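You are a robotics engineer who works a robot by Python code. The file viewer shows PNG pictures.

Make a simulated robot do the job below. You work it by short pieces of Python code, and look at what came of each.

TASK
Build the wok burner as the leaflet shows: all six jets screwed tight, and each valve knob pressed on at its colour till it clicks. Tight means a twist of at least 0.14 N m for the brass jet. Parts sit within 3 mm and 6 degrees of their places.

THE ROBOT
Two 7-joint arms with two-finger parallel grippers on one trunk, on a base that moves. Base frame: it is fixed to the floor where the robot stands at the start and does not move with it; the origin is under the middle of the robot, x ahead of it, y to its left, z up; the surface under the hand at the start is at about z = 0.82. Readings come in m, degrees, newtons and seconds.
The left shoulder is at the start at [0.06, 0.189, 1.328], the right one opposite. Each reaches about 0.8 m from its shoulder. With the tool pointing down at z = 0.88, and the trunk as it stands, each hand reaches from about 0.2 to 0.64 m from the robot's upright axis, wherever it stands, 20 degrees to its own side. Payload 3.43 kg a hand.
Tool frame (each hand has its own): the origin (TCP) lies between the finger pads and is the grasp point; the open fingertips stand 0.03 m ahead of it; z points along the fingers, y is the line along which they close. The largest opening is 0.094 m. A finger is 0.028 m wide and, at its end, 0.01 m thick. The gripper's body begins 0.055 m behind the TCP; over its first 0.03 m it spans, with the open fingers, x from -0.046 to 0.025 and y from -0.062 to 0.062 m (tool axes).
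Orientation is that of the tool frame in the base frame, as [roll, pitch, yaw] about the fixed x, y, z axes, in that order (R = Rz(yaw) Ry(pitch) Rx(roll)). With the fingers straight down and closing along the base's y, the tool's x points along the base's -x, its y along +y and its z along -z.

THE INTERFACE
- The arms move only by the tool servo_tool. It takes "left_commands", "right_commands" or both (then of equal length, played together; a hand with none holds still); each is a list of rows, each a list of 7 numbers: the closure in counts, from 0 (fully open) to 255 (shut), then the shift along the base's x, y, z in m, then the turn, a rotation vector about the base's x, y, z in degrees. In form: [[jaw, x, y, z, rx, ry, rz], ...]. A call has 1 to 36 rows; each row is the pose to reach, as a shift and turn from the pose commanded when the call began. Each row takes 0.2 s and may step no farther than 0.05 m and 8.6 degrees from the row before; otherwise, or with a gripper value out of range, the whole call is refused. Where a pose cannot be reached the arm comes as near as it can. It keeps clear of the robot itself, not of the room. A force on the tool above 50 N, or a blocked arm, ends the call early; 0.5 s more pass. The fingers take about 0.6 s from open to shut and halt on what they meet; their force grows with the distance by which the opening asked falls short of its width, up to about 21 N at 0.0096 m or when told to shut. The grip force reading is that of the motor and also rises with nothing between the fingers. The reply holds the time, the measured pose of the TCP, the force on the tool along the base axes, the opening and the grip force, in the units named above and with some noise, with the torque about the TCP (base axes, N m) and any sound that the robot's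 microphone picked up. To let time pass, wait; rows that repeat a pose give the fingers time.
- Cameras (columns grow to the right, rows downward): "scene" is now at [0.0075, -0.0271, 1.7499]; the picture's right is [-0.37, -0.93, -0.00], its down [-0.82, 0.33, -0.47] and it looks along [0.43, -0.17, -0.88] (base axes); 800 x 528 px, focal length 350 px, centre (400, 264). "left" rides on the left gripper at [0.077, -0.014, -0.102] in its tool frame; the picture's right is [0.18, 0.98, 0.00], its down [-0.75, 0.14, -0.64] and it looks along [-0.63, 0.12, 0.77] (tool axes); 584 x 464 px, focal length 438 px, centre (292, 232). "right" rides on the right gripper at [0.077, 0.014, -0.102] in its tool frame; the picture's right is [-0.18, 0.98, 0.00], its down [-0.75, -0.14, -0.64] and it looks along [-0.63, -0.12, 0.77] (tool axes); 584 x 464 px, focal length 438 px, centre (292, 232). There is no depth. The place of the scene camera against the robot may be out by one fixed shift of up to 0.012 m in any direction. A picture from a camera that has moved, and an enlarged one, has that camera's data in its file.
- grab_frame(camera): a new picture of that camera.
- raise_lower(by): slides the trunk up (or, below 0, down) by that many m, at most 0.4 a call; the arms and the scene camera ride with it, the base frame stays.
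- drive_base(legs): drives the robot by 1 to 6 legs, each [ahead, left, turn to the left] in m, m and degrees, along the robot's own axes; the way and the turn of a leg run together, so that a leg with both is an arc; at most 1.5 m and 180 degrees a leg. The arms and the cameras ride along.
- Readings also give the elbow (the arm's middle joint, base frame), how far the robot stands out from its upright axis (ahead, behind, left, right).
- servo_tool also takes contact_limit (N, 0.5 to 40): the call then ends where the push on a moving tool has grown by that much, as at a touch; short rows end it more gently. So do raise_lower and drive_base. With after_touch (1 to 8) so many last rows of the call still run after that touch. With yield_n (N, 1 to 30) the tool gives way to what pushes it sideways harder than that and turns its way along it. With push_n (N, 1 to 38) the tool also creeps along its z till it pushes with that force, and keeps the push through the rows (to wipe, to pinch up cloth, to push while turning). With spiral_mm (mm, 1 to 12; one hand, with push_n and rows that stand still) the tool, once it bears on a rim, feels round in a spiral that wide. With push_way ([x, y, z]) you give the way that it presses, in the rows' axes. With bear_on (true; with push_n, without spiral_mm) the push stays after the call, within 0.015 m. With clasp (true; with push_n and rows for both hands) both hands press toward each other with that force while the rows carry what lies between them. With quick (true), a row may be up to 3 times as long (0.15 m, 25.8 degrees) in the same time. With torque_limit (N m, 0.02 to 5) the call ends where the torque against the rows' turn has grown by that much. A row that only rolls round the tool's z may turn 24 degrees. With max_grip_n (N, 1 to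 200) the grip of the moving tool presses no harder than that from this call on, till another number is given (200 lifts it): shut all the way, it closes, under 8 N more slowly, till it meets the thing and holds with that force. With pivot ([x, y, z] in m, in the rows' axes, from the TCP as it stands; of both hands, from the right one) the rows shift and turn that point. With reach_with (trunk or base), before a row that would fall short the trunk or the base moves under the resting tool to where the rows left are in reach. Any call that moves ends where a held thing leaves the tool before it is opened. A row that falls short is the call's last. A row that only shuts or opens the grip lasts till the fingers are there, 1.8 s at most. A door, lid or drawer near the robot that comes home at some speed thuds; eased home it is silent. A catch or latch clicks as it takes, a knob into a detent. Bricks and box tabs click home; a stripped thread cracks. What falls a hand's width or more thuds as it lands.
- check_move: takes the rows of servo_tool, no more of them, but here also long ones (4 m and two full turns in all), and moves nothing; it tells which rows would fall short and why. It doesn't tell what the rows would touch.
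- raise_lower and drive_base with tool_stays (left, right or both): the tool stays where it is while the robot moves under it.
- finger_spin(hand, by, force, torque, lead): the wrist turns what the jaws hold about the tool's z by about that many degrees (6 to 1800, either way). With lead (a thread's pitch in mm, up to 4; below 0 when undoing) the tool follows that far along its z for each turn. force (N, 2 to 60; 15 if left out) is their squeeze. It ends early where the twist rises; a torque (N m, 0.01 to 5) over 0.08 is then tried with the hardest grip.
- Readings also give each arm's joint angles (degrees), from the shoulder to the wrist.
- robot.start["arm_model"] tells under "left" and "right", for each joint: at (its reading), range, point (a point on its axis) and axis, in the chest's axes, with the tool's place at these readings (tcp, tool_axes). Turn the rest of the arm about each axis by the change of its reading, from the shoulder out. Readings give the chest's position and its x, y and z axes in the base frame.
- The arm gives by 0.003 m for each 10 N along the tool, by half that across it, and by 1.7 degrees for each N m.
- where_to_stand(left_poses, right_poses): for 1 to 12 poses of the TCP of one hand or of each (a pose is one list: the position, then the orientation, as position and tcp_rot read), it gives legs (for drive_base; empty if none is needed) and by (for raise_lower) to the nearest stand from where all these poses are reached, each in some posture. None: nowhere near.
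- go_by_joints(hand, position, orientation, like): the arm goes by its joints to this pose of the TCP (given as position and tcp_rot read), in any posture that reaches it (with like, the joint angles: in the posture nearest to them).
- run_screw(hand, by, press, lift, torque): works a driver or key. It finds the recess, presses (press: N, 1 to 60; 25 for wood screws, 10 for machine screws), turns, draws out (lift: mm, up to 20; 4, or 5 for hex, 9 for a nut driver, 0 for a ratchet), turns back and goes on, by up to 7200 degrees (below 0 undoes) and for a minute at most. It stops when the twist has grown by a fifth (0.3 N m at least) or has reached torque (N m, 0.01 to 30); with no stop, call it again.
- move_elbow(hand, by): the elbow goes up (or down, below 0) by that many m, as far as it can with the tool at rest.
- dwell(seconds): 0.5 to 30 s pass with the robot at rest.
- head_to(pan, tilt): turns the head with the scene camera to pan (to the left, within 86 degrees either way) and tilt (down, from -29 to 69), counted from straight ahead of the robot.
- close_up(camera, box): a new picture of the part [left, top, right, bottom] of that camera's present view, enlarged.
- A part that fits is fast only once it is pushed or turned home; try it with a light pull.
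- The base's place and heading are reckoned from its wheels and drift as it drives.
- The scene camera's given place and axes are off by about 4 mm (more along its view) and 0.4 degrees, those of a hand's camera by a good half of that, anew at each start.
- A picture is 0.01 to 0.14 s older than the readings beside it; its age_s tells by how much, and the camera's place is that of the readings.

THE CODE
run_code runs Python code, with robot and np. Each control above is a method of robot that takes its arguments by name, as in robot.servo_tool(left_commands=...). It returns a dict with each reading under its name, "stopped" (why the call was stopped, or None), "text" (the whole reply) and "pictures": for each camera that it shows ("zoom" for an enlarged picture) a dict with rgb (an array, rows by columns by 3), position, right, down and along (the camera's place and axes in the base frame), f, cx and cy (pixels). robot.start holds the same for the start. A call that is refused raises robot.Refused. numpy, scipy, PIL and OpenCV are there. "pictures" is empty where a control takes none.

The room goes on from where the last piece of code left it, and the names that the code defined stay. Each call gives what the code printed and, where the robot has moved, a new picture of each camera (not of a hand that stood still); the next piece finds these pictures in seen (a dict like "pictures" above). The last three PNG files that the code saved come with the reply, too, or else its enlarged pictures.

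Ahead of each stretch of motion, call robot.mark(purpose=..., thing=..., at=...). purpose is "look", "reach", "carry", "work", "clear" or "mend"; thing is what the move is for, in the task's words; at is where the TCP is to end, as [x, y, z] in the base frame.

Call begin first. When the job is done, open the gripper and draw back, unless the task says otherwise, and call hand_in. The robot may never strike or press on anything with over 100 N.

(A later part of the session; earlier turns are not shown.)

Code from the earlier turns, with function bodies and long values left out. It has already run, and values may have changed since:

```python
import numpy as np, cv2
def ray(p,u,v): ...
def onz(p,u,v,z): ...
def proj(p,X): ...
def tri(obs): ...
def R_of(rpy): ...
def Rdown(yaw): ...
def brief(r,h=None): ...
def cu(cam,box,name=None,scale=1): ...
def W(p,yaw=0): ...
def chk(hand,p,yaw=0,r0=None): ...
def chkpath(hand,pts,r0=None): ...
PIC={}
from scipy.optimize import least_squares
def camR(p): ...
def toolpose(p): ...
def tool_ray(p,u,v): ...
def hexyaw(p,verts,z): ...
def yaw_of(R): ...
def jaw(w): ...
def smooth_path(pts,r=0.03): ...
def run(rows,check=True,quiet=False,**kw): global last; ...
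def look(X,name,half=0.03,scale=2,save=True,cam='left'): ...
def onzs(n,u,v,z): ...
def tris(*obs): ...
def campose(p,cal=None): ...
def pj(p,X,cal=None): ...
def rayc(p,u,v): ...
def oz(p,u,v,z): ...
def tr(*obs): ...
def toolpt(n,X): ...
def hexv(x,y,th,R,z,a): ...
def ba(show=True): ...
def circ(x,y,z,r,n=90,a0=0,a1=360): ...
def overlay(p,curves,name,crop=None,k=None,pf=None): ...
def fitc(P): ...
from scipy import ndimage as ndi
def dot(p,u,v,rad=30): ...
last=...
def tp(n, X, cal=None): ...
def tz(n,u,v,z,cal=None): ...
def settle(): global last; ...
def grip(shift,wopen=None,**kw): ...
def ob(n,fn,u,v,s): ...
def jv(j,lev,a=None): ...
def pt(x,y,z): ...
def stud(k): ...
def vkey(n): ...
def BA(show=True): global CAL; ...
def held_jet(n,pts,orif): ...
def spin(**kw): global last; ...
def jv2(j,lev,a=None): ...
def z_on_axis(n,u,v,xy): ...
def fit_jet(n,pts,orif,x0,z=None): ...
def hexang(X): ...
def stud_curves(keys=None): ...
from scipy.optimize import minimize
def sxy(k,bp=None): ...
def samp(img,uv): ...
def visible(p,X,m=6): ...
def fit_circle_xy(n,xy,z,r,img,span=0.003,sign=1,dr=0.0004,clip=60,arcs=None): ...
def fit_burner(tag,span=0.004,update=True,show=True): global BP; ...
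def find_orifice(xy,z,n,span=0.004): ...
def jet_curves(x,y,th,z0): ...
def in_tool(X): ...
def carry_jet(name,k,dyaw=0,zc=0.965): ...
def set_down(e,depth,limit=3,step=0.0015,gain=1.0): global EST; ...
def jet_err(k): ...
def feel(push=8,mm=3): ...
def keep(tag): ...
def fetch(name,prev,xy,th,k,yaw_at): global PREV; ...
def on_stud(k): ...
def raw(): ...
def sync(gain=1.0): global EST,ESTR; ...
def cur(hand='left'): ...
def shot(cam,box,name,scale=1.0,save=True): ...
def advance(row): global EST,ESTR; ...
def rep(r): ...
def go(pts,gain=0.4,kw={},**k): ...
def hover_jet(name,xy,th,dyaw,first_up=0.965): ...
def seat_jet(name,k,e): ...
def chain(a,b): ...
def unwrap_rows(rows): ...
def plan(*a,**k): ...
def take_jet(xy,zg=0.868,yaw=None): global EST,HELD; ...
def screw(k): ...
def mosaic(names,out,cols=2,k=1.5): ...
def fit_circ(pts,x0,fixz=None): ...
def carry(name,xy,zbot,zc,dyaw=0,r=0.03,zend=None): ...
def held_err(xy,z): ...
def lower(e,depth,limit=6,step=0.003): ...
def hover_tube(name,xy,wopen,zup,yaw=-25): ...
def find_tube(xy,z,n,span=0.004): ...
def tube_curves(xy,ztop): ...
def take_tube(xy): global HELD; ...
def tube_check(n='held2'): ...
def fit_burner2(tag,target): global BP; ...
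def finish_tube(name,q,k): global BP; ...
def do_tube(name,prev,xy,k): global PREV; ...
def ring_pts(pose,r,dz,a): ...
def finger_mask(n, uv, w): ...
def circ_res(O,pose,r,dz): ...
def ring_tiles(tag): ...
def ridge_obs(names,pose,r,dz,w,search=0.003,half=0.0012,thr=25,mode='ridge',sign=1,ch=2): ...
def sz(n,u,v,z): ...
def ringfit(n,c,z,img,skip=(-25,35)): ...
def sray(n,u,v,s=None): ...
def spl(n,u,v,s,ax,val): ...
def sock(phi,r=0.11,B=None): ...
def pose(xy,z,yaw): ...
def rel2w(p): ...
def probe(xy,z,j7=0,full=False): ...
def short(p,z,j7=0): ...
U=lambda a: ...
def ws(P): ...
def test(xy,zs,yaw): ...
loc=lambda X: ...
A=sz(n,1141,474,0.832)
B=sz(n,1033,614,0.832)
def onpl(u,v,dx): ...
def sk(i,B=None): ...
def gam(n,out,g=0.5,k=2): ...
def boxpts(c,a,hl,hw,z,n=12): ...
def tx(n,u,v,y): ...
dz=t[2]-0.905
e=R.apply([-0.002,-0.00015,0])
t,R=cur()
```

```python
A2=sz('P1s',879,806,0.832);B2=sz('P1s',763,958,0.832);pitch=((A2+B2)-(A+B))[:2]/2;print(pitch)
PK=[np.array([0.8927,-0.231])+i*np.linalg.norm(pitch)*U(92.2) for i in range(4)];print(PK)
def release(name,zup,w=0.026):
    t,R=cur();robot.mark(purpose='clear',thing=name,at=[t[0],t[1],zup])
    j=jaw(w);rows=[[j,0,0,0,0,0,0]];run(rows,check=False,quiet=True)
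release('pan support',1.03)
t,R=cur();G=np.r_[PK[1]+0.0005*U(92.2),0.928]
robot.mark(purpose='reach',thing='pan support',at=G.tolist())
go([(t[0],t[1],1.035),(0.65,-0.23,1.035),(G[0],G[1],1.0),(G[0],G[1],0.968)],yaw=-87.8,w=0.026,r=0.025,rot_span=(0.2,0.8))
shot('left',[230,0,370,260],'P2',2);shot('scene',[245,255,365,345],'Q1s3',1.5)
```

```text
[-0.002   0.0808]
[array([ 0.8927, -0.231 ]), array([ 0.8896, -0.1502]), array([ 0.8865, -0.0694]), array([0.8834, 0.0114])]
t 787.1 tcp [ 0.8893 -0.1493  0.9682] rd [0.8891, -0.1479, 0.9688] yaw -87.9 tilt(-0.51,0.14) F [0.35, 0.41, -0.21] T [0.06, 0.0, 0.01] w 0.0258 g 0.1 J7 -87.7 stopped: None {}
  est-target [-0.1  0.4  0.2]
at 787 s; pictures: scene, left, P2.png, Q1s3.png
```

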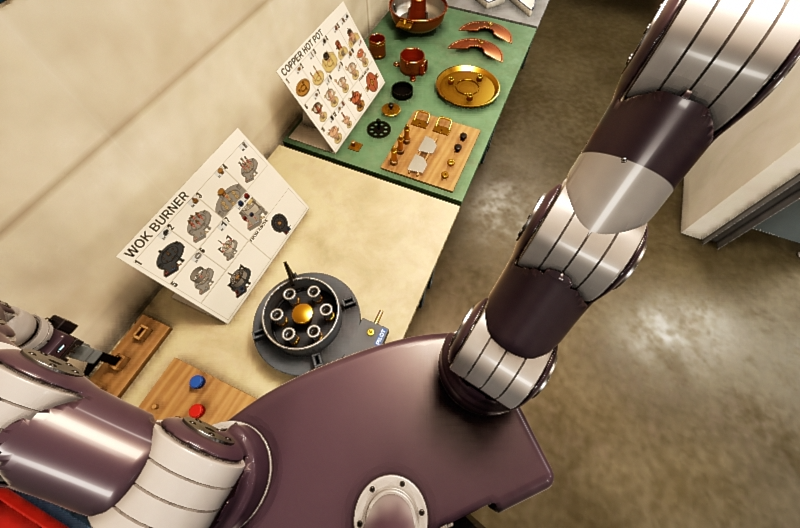

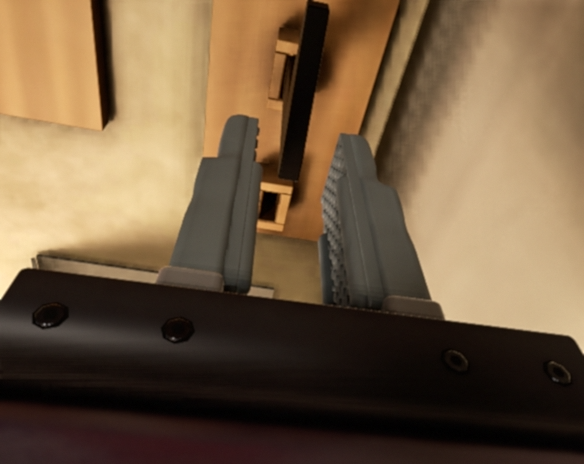

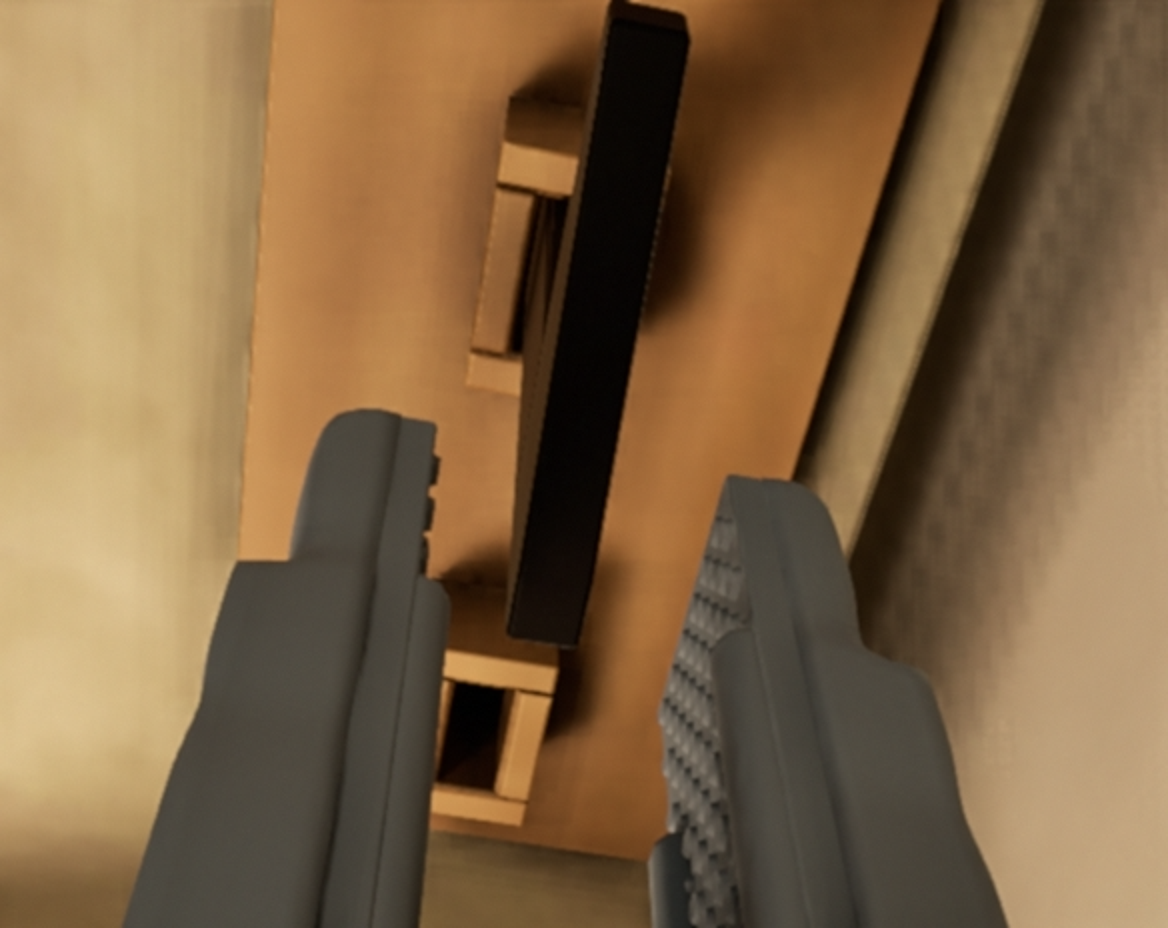

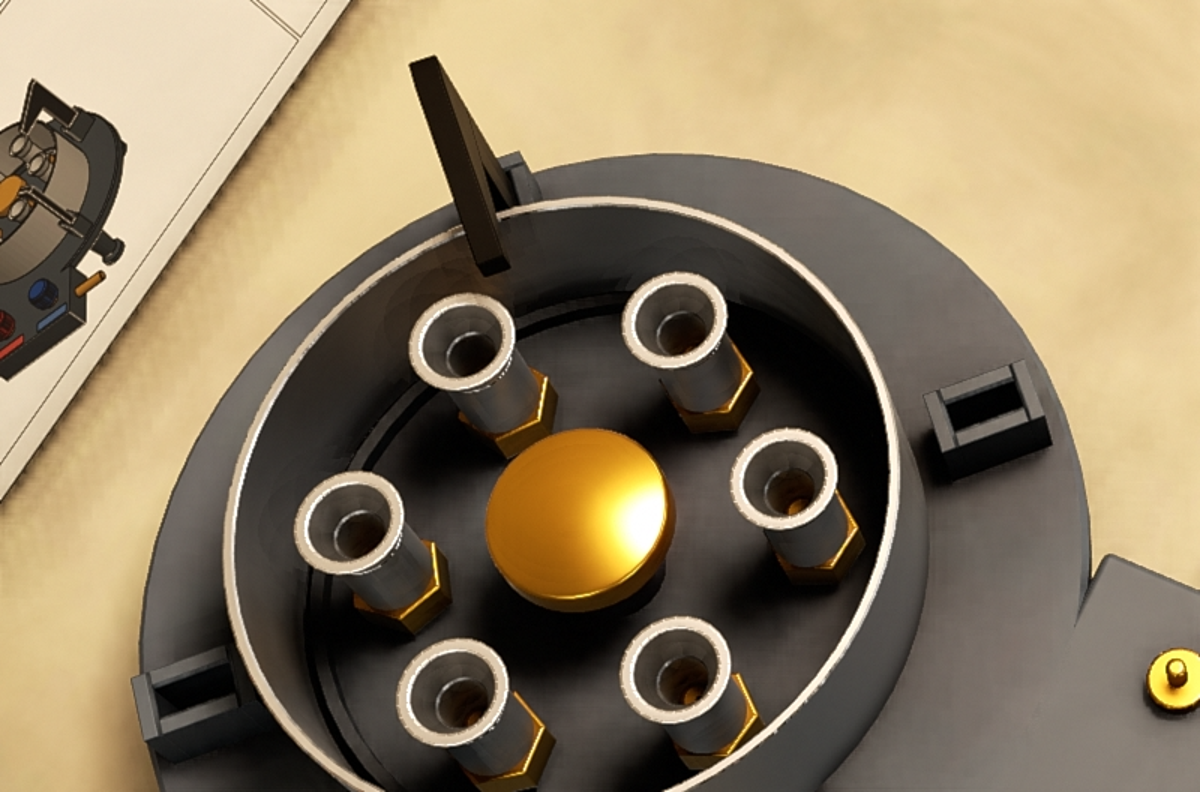

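```python
def meas_sup(n,c1,c2,e1,e2):
    a_,b_=oz(n,*c1,0.852),oz(n,*c2,0.852);pc=(a_+b_)[:2]/2+0.0114*U(2.2)
    te=(oz(n,*e1,0.932)+oz(n,*e2,0.932))[:2]/2+0.010*U(92.2)
    print('pocket',pc,np.linalg.norm(a_-b_),'from top edge',te);return pc,te
pc,te=meas_sup('P2',(466,384),(505,141),(507,636),(577,646))
G=np.r_[(pc+te)/2-0.0005*U(92.2),0.928]
robot.mark(purpose='reach',thing='pan support',at=G.tolist())
go([G],yaw=-87.8)
grip([0,0,0]);settle();sync(0.4);rep(last)
shot('left',[230,0,370,260],'P2g',2)
```

```text
pocket [ 0.8908 -0.1525] 0.0350166330178368 from top edge [ 0.89   -0.1509]
t 788.5 tcp [ 0.8872 -0.1518  0.9284] rd [0.8893, -0.152, 0.9285] yaw -87.9 tilt(-0.04,-0.08) F [0.04, -0.33, -0.16] T [0.01, 0.0, 0.01] w 0.0258 g 0.1 J7 -87.7 stopped: None {}
  est-target [-0.9  0.1  0.2]
t 789.0 tcp [ 0.8874 -0.152   0.9286] rd [0.8896, -0.1522, 0.9288] yaw -87.9 tilt(0.04,-0.04) F [-0.04, -0.16, 0.7] T [0.0, -0.08, 0.0] w 0.0115 g 20.7 J7 -87.6 stopped: None {}
t 789.5 tcp [ 0.8872 -0.152   0.9286] rd [0.8894, -0.1522, 0.9287] yaw -87.9 tilt(0.05,-0.02) F [0.49, -0.16, 2.3] T [0.02, -0.1, 0.0] w 0.0115 g 20.4 J7 -87.5 stopped: None {}
at 790 s; pictures: scene, left, P2g.png
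```

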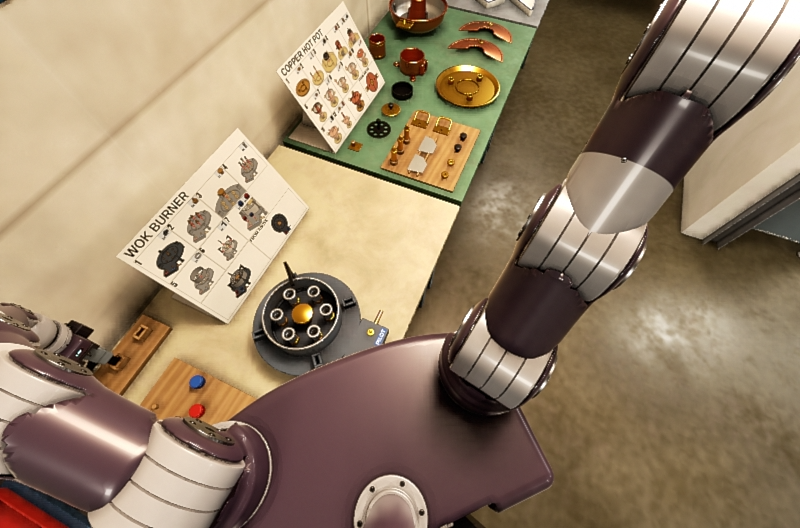

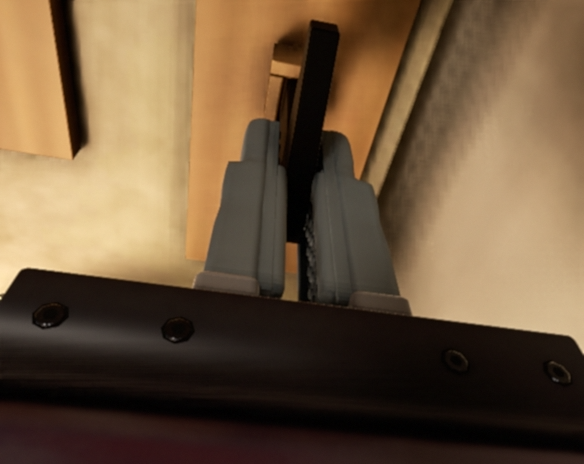

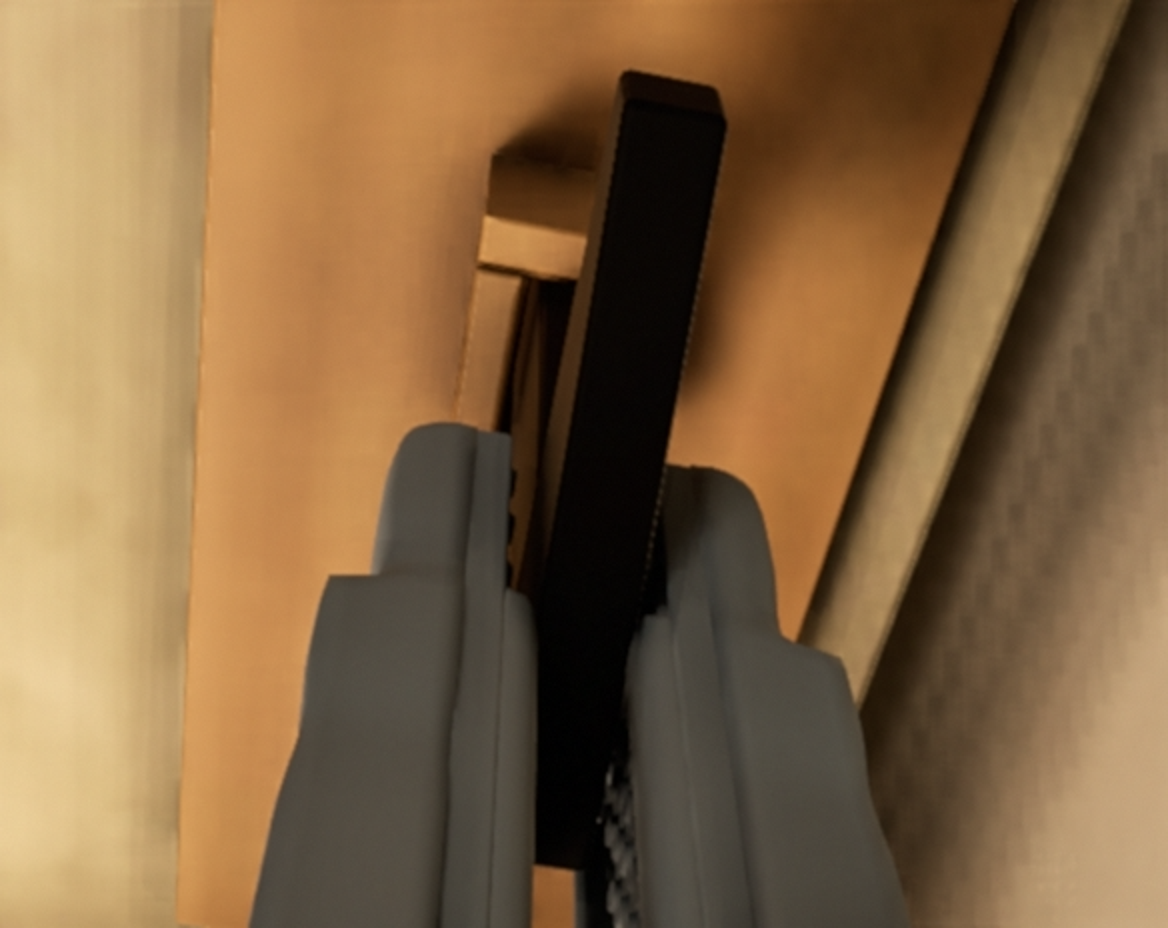

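```python
print('pocket corner',tz('P2g',486,214,0.076)*1e3,'tip',tz('P2g',624,70,0.028)*1e3)
HELD=np.array([0.0,0.0002,0.096])
xy,a=sk(2);yaw=a-360;T=np.r_[xy,0.911]-Rdown(yaw).apply(HELD);print(xy,yaw,T)
robot.mark(purpose='carry',thing='pan support',at=[T[0],T[1],0.971])
t,R=cur()
go([(t[0],t[1],0.99),(0.655,-0.235,1.058),(T[0],T[1],1.058),T],yaw=yaw,r=0.035,rot_span=(0.2,0.9))
shot('left',[245,45,325,125],'Q2z',2,save=False);gam('Q2z','m1.png');shot('scene',[315,265,385,325],'Q2s',2)
```

```text
pocket corner [ 17.7183 -11.5174  76.    ] tip [46.9657 -3.5216 28.    ]
[ 0.4436 -0.5185] -132.75 [ 0.4434 -0.5184  1.007 ]
t 795.7 tcp [ 0.4434 -0.5176  1.0061] rd [0.4433, -0.5185, 1.0059] yaw -132.9 tilt(-0.32,0.14) F [-0.17, 0.04, -1.37] T [-0.02, -0.01, -0.02] w 0.0115 g 21.3 J7 -53.6 stopped: None {}
  est-target [-0.   0.1 -0.4]
at 796 s; pictures: scene, left, m1.png, Q2s.png
```

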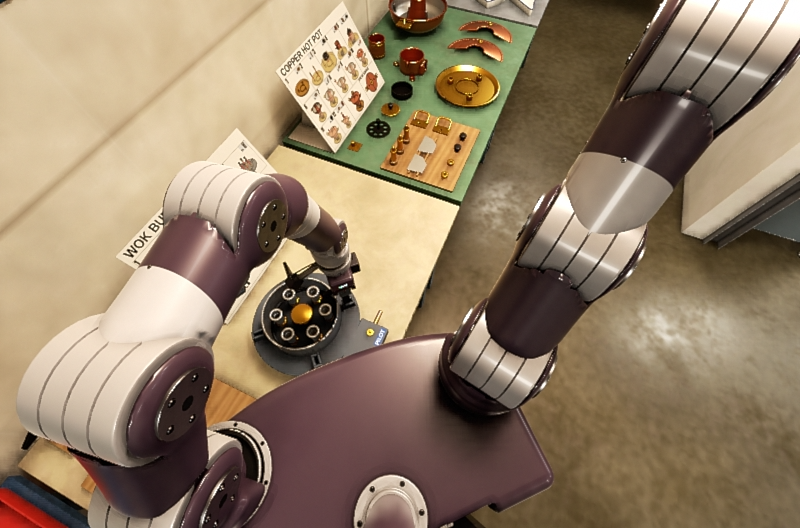

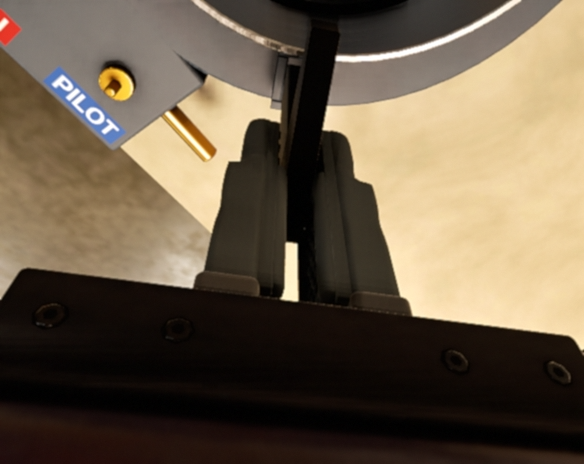

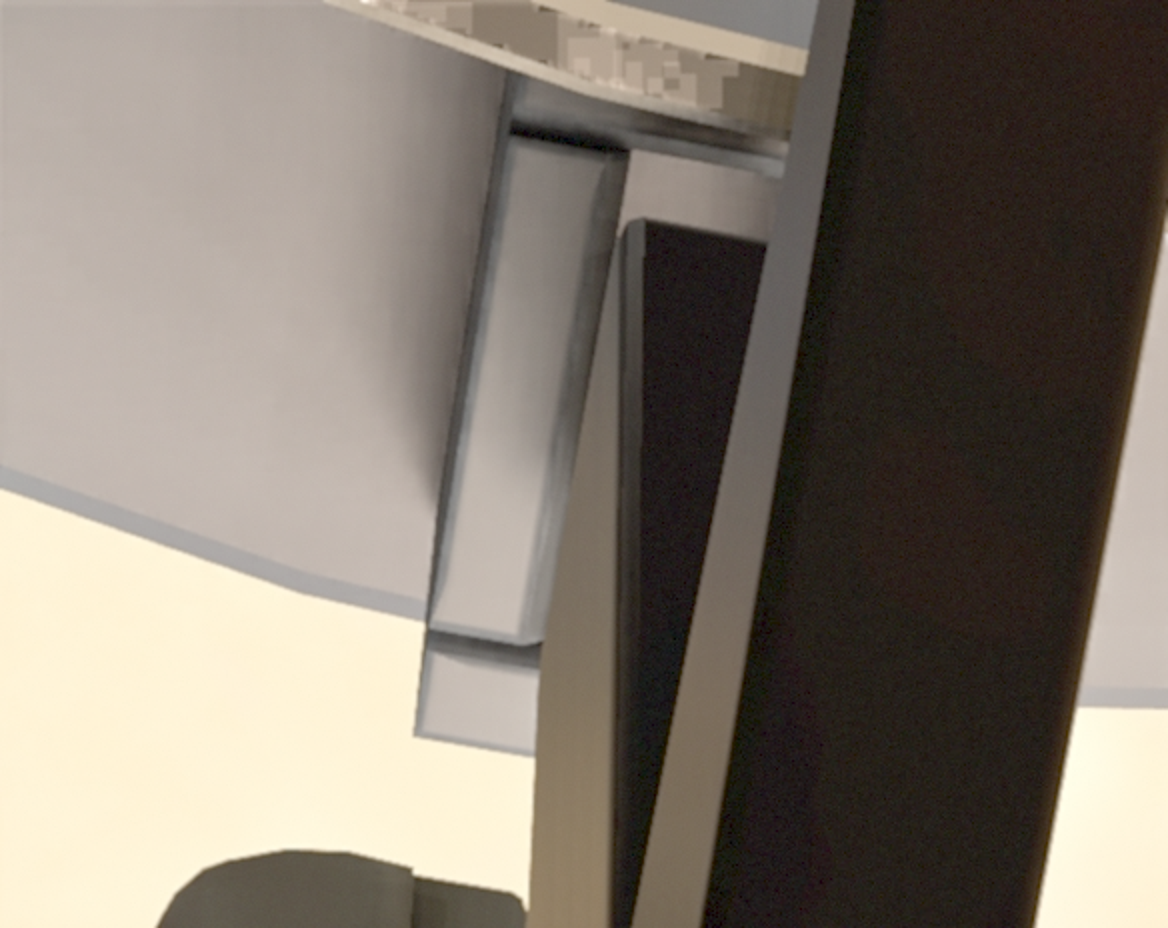

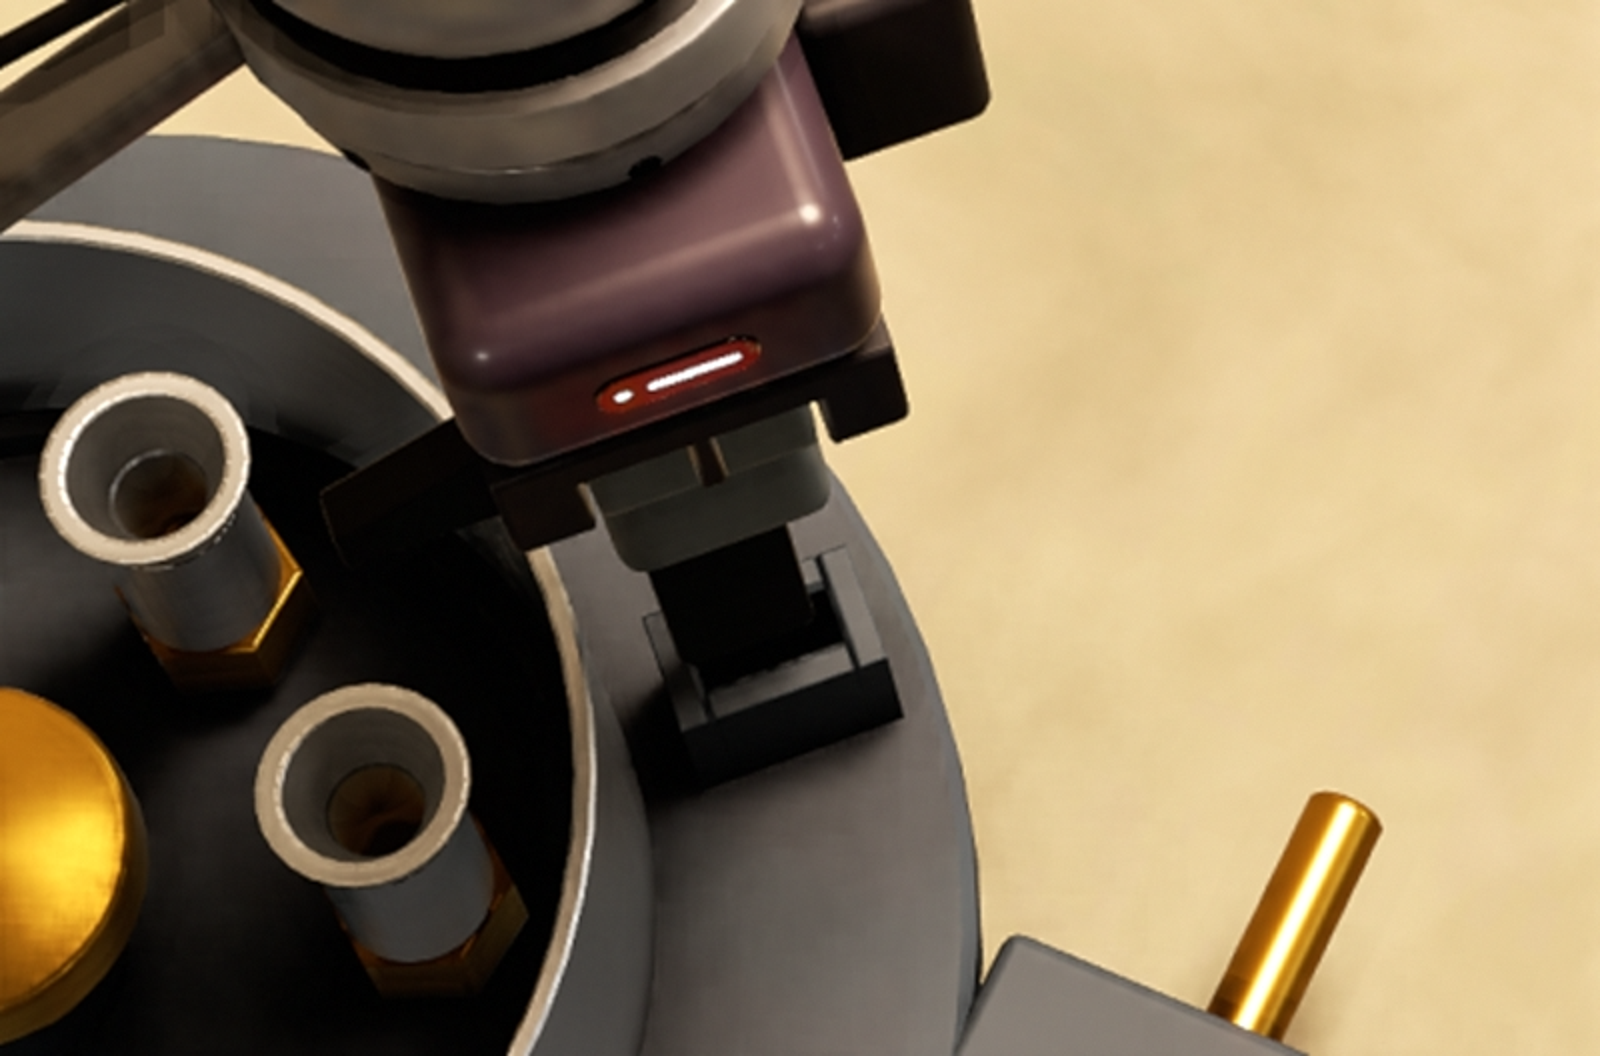

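```python
shot('left',[70,40,170,130],'stP',2,save=False)
shot('scene',[333,290,365,312],'Q2s2',1.5,save=False);gam('Q2s2','m1.png',0.45,1.5)
t,R=cur();dz=t[2]-0.905
print('foot inner corner',tz('Q2z',625,217,0.096)*1e3,'outer',tz('Q2z',541,680,0.096)*1e3)
print('socket corner',tz('Q2z',415,736,dz)*1e3,'wall ends',tz('Q2z',512,135,dz)*1e3,tz('Q2z',432,629,dz)*1e3,'inner edge',tz('Q2z',628,152,dz+0.001)*1e3,dz)
```

```text
foot inner corner [10.6425 -3.8217 96.    ] outer [-8.543  -3.8108 96.    ]
socket corner [-14.4621  -8.362  101.5945] wall ends [ 11.0495  -8.4823 101.5945] [ -9.6264  -8.3959 101.5945] inner edge [ 10.9294  -3.8057 102.5945] 0.10159454454255812
at 796 s; pictures: m1.png
```

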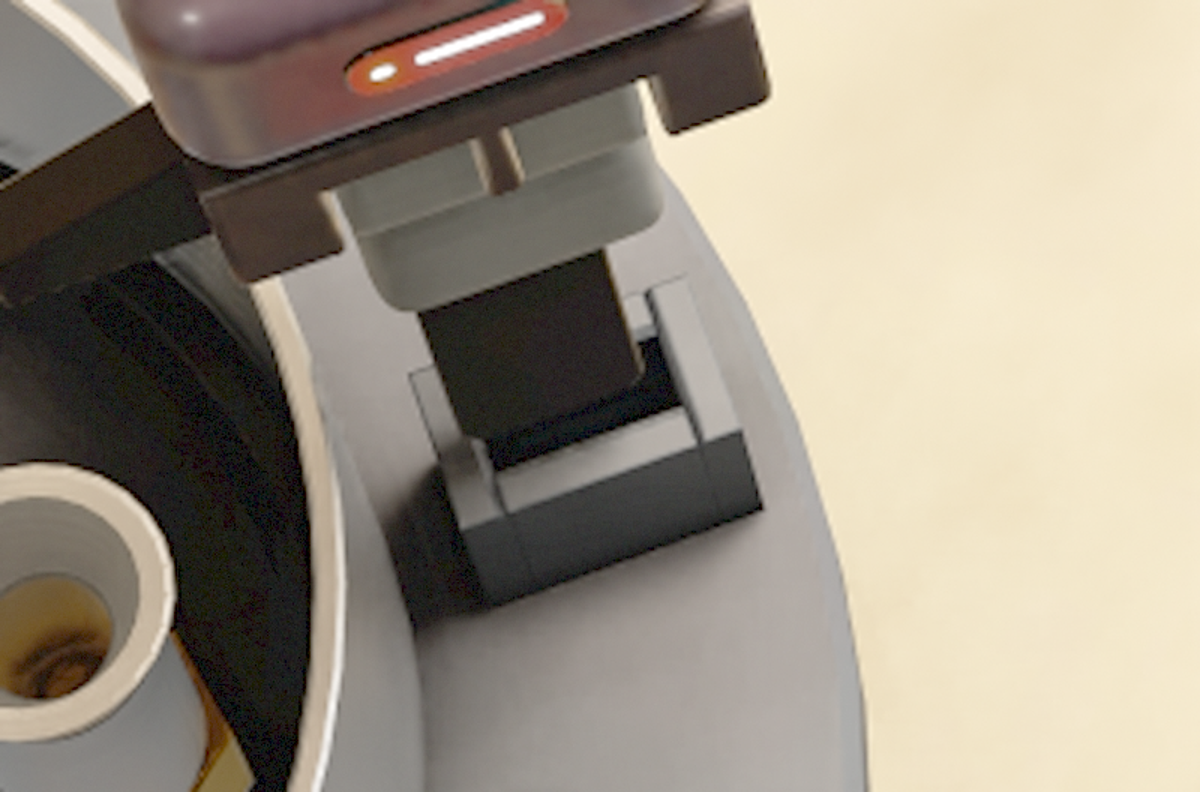

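```python
n='Q2s2';Q=np.array([sz(n,u,v,0.905) for u,v in [(463,531),(741,429),(687,274),(409,374)]]);c=Q.mean(0);er_=(Q[1]+Q[2]-Q[0]-Q[3]);er_/=np.linalg.norm(er_);et_=np.cross([0,0,1],er_)
print('az',np.degrees(np.arctan2(er_[1],er_[0]))%360,np.linalg.norm(Q[1]-Q[0]),np.linalg.norm(Q[3]-Q[0]),(Q[0]-c)@et_)
for tt in (-0.004,-0.0047,-0.0033):
  o_=[]
  for u,v in [(467,441),(644,379),(418,312),(605,249)]:
    o,d=sray(n,u,v);X=o+d*((c+et_*tt-o)@et_)/(d@et_);o_.append(np.round([(X-c)@er_*1e3,X[2]*1e3],1).tolist())
  print(tt,o_)
```

```text
az 226.81261550588295 0.030495519199520447 0.01889640090132238 -0.009448200339764517
-0.004 [[-11.8, 914.3], [7.4, 913.7], [-11.6, 949.2], [7.8, 948.2]]
-0.0047 [[-11.7, 915.9], [7.4, 915.3], [-11.6, 950.8], [7.8, 949.8]]
-0.0033 [[-11.8, 912.6], [7.4, 912.1], [-11.6, 947.7], [7.9, 946.7]]
at 796 s; pictures: none, as the robot has not moved
```

```python
FZ=0.091
t,R=cur();e=R.apply([0.0022,-0.0009,0]);e[2]=t[2]-FZ-0.880
robot.mark(purpose='carry',thing='pan support',at=(t-e).tolist())
r=lower(e,0.004,limit=5,step=0.004)
t,R=cur();print('foot z',t[2]-FZ)
shot('left',[200,0,380,220],'Q2b',2,save=False);gam('Q2b','m1.png',0.6,1.5)
```

```text
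touch {}
t 798.9 tcp [ 0.4427 -0.5211  0.9734] rd [0.4446, -0.5202, 0.9732] yaw -132.9 tilt(-0.24,0.08) F [0.48, 0.04, -0.28] T [0.01, 0.01, -0.01] w 0.0115 g 20.4 J7 -53.5 stopped: None {}
foot z 0.8822896014839134
at 799 s; pictures: scene, left, m1.png
```

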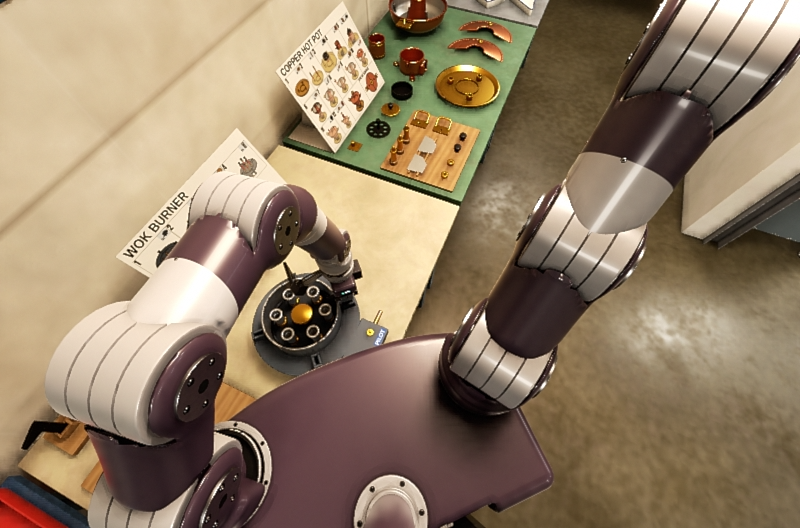

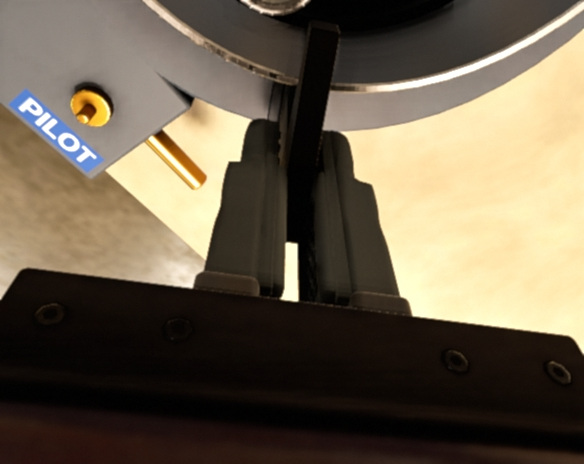

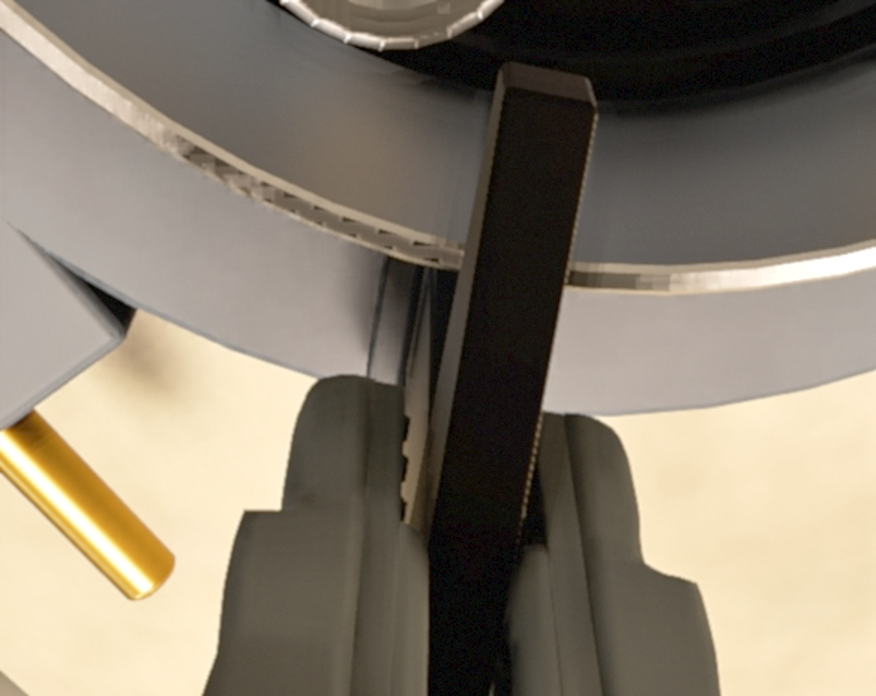

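```python
shot('left',[45,65,145,155],'stP2',2,save=False)
release('pan support',1.03)
t,R=cur();G=np.r_[PK[2]+[0.0005,-0.001],0.928]
robot.mark(purpose='reach',thing='pan support',at=G.tolist())
go([(t[0],t[1],1.035),(0.60,-0.33,1.035),(G[0],G[1],1.0),(G[0],G[1],0.968)],yaw=-87.8,w=0.026,r=0.025,rot_span=(0.2,0.8))
shot('left',[230,0,370,260],'P3',2);shot('scene',[235,255,385,380],'Q2s3',2)
```

```text
t 806.3 tcp [ 0.8882 -0.0719  0.9674] rd [0.8879, -0.0703, 0.9677] yaw -87.7 tilt(-0.02,-0.04) F [0.17, 0.17, -0.21] T [0.02, 0.0, 0.0] w 0.0257 g 0.1 J7 -96.5 stopped: None {}
  est-target [ 0.4 -0.3 -0.2]
at 806 s; pictures: scene, left, P3.png, Q2s3.png
```

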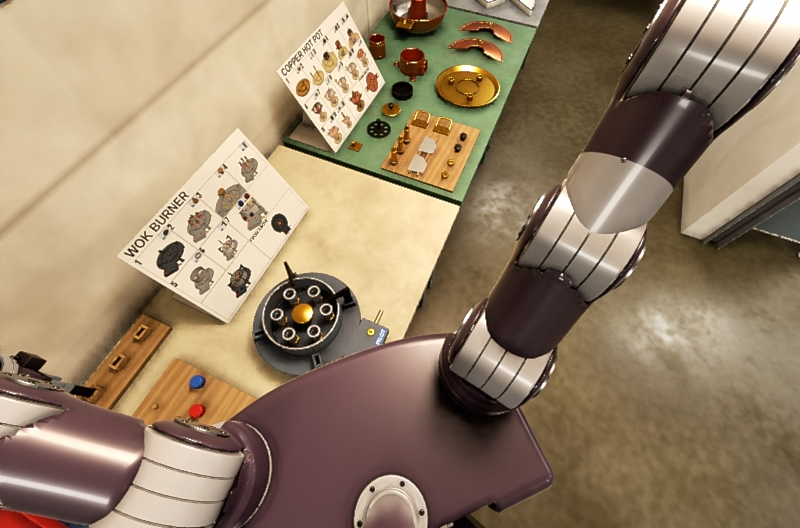

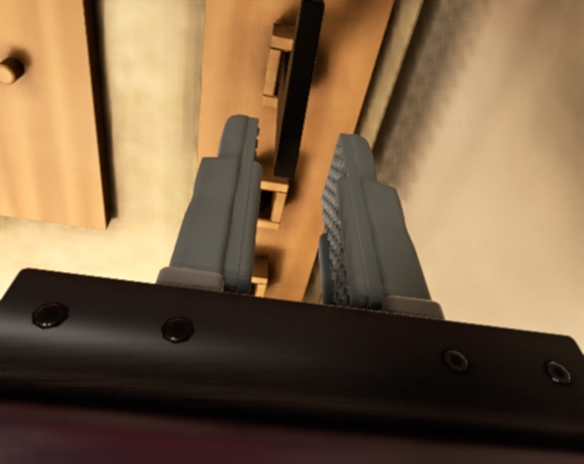

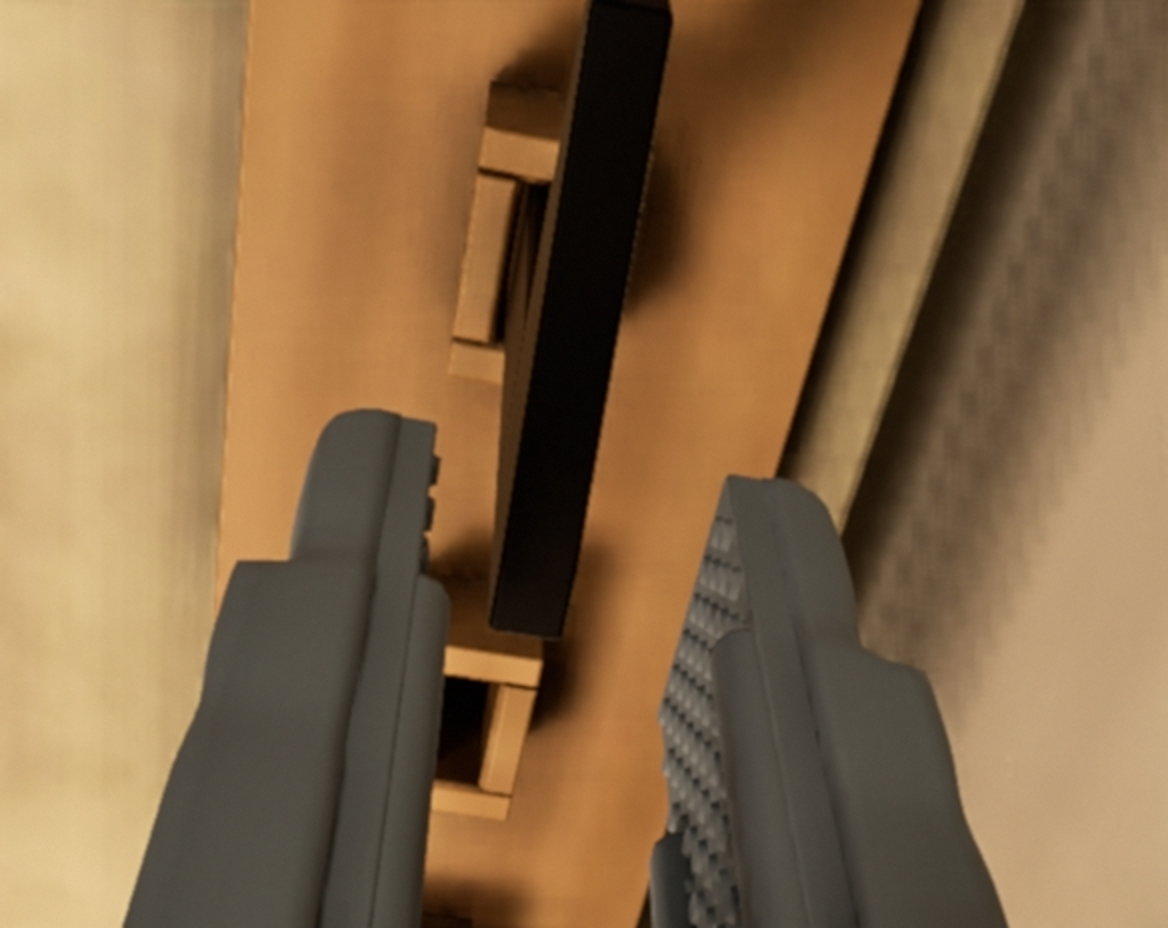

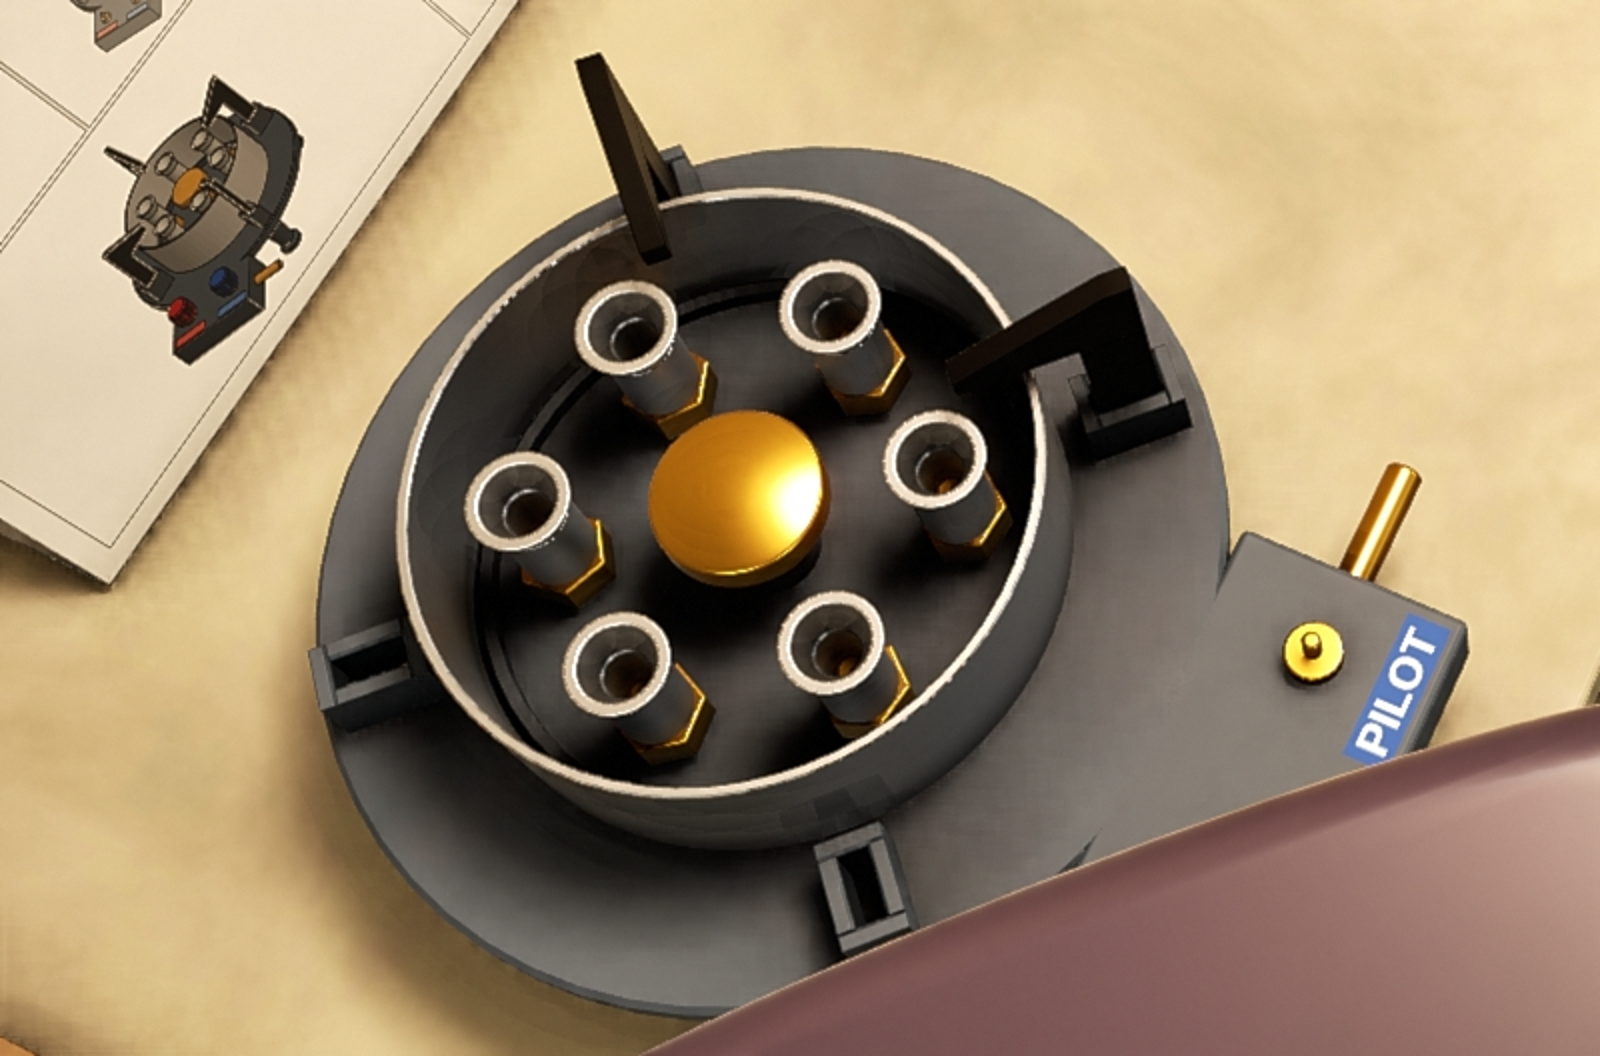

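```python
def ringfit2(n,c,z,skips=()):
    p=PIC[n];img=ndi.gaussian_filter(p['rgb'].astype(float).mean(2),0.7);P=[]
    for a in np.arange(0,360,3):
        if any(abs((a-s+180)%360-180)<12 for s in skips): continue
        ds=np.arange(0.080,0.097,0.0001);X=np.c_[c[0]+ds*np.cos(np.radians(a)),c[1]+ds*np.sin(np.radians(a)),0*ds+z]
        pr=samp(img,proj(p,X));h=11
        sc=np.array([pr[j-h+3:j+h-2].mean()-0.5*(pr[j-2*h:j-h-3].mean()+pr[j+h+3:j+2*h].mean()) for j in range(2*h,len(ds)-2*h)])
        if sc.max()>40: P.append(X[2*h+sc.argmax()])
    P=np.array(P);s=least_squares(lambda q:(np.hypot(P[:,0]-q[0],P[:,1]-q[1])-q[2])*1e3,[c[0],c[1],0.088],loss='soft_l1',f_scale=0.3)
    return (s.x[:2]-c[:2])*1e3,s.x[2],len(P),np.std(s.fun)
def tubes_scene(n,uv):
    p=PIC[n];img=ndi.gaussian_filter(p['rgb'][...,2].astype(float),0.7);out=[];a=np.linspace(0,2*np.pi,60,endpoint=False);Uc=np.c_[np.cos(a),np.sin(a),0*a]
    for u,v in uv:
        c=sz(n,u,v,0.939);s=minimize(lambda d:-samp(img,proj(p,c+np.r_[d*1e-3,0]+Uc*0.0130)).mean(),[0,0],method='Nelder-Mead',options=dict(initial_simplex=[[0,0],[.5,0],[0,.5]],xatol=.02));out.append(c+np.r_[s.x*1e-3,0])
    return np.array(out)
for n,uv in (('rs3',[(567,216),(741,275),(765,450),(603,567),(423,499),(410,321)]),('Q2s3',[(626,327),(830,307),(935,458),(831,641),(617,665),(518,501)])):
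    tb=tubes_scene(n,uv);c=tb.mean(0);print(n,c,np.linalg.norm(tb-c,axis=1).round(4),ringfit2(n,c,0.941,(227,317)))
pc,te=meas_sup('P3',(448,373),(486,126),(490,627),(561,637))
G=np.r_[(pc+te)/2+0.0005*U(92.2),0.928]
robot.mark(purpose='reach',thing='pan support',at=G.tolist())
go([G],yaw=-87.8)
grip([0,0,0]);settle();sync(0.4);rep(last)
shot('left',[230,0,370,260],'P3g',1.5)
```

```text
rs3 [ 0.5261 -0.4249  0.939 ] [0.0582 0.0576 0.0583 0.0582 0.0576 0.058 ] (array([1.2215, 0.4314]), np.float64(0.08873830936379873), 104, np.float64(0.20449833511966445))
Q2s3 [ 0.5294 -0.4302  0.939 ] [0.0582 0.0579 0.0581 0.0583 0.0577 0.058 ] (array([1.2527, 0.2786]), np.float64(0.08886241822585014), 104, np.float64(0.195371033962643))
pocket [ 0.8862 -0.0728] 0.035184533155193834 from top edge [ 0.8862 -0.0714]
t 807.7 tcp [ 0.8866 -0.0723  0.9279] rd [0.886, -0.0711, 0.9267] yaw -87.6 tilt(0.08,0.00) F [-0.11, 0.22, -0.12] T [-0.03, -0.04, 0.01] w 0.0257 g 0.0 J7 -96.4 stopped: None {}
  est-target [ 0.1 -0.  -0.3]
t 808.2 tcp [ 0.8863 -0.0723  0.928 ] rd [0.8861, -0.071, 0.9268] yaw -87.6 tilt(-0.01,0.02) F [0.18, 0.18, 0.0] T [0.01, 0.01, 0.03] w 0.0119 g 20.7 J7 -96.3 stopped: None {}
t 808.7 tcp [ 0.8863 -0.0723  0.928 ] rd [0.8861, -0.071, 0.9268] yaw -87.6 tilt(-0.01,0.02) F [-0.36, -0.07, -0.22] T [-0.01, 0.02, -0.02] w 0.0119 g 20.7 J7 -96.3 stopped: None {}
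at 809 s; pictures: scene, left, P3g.png
```

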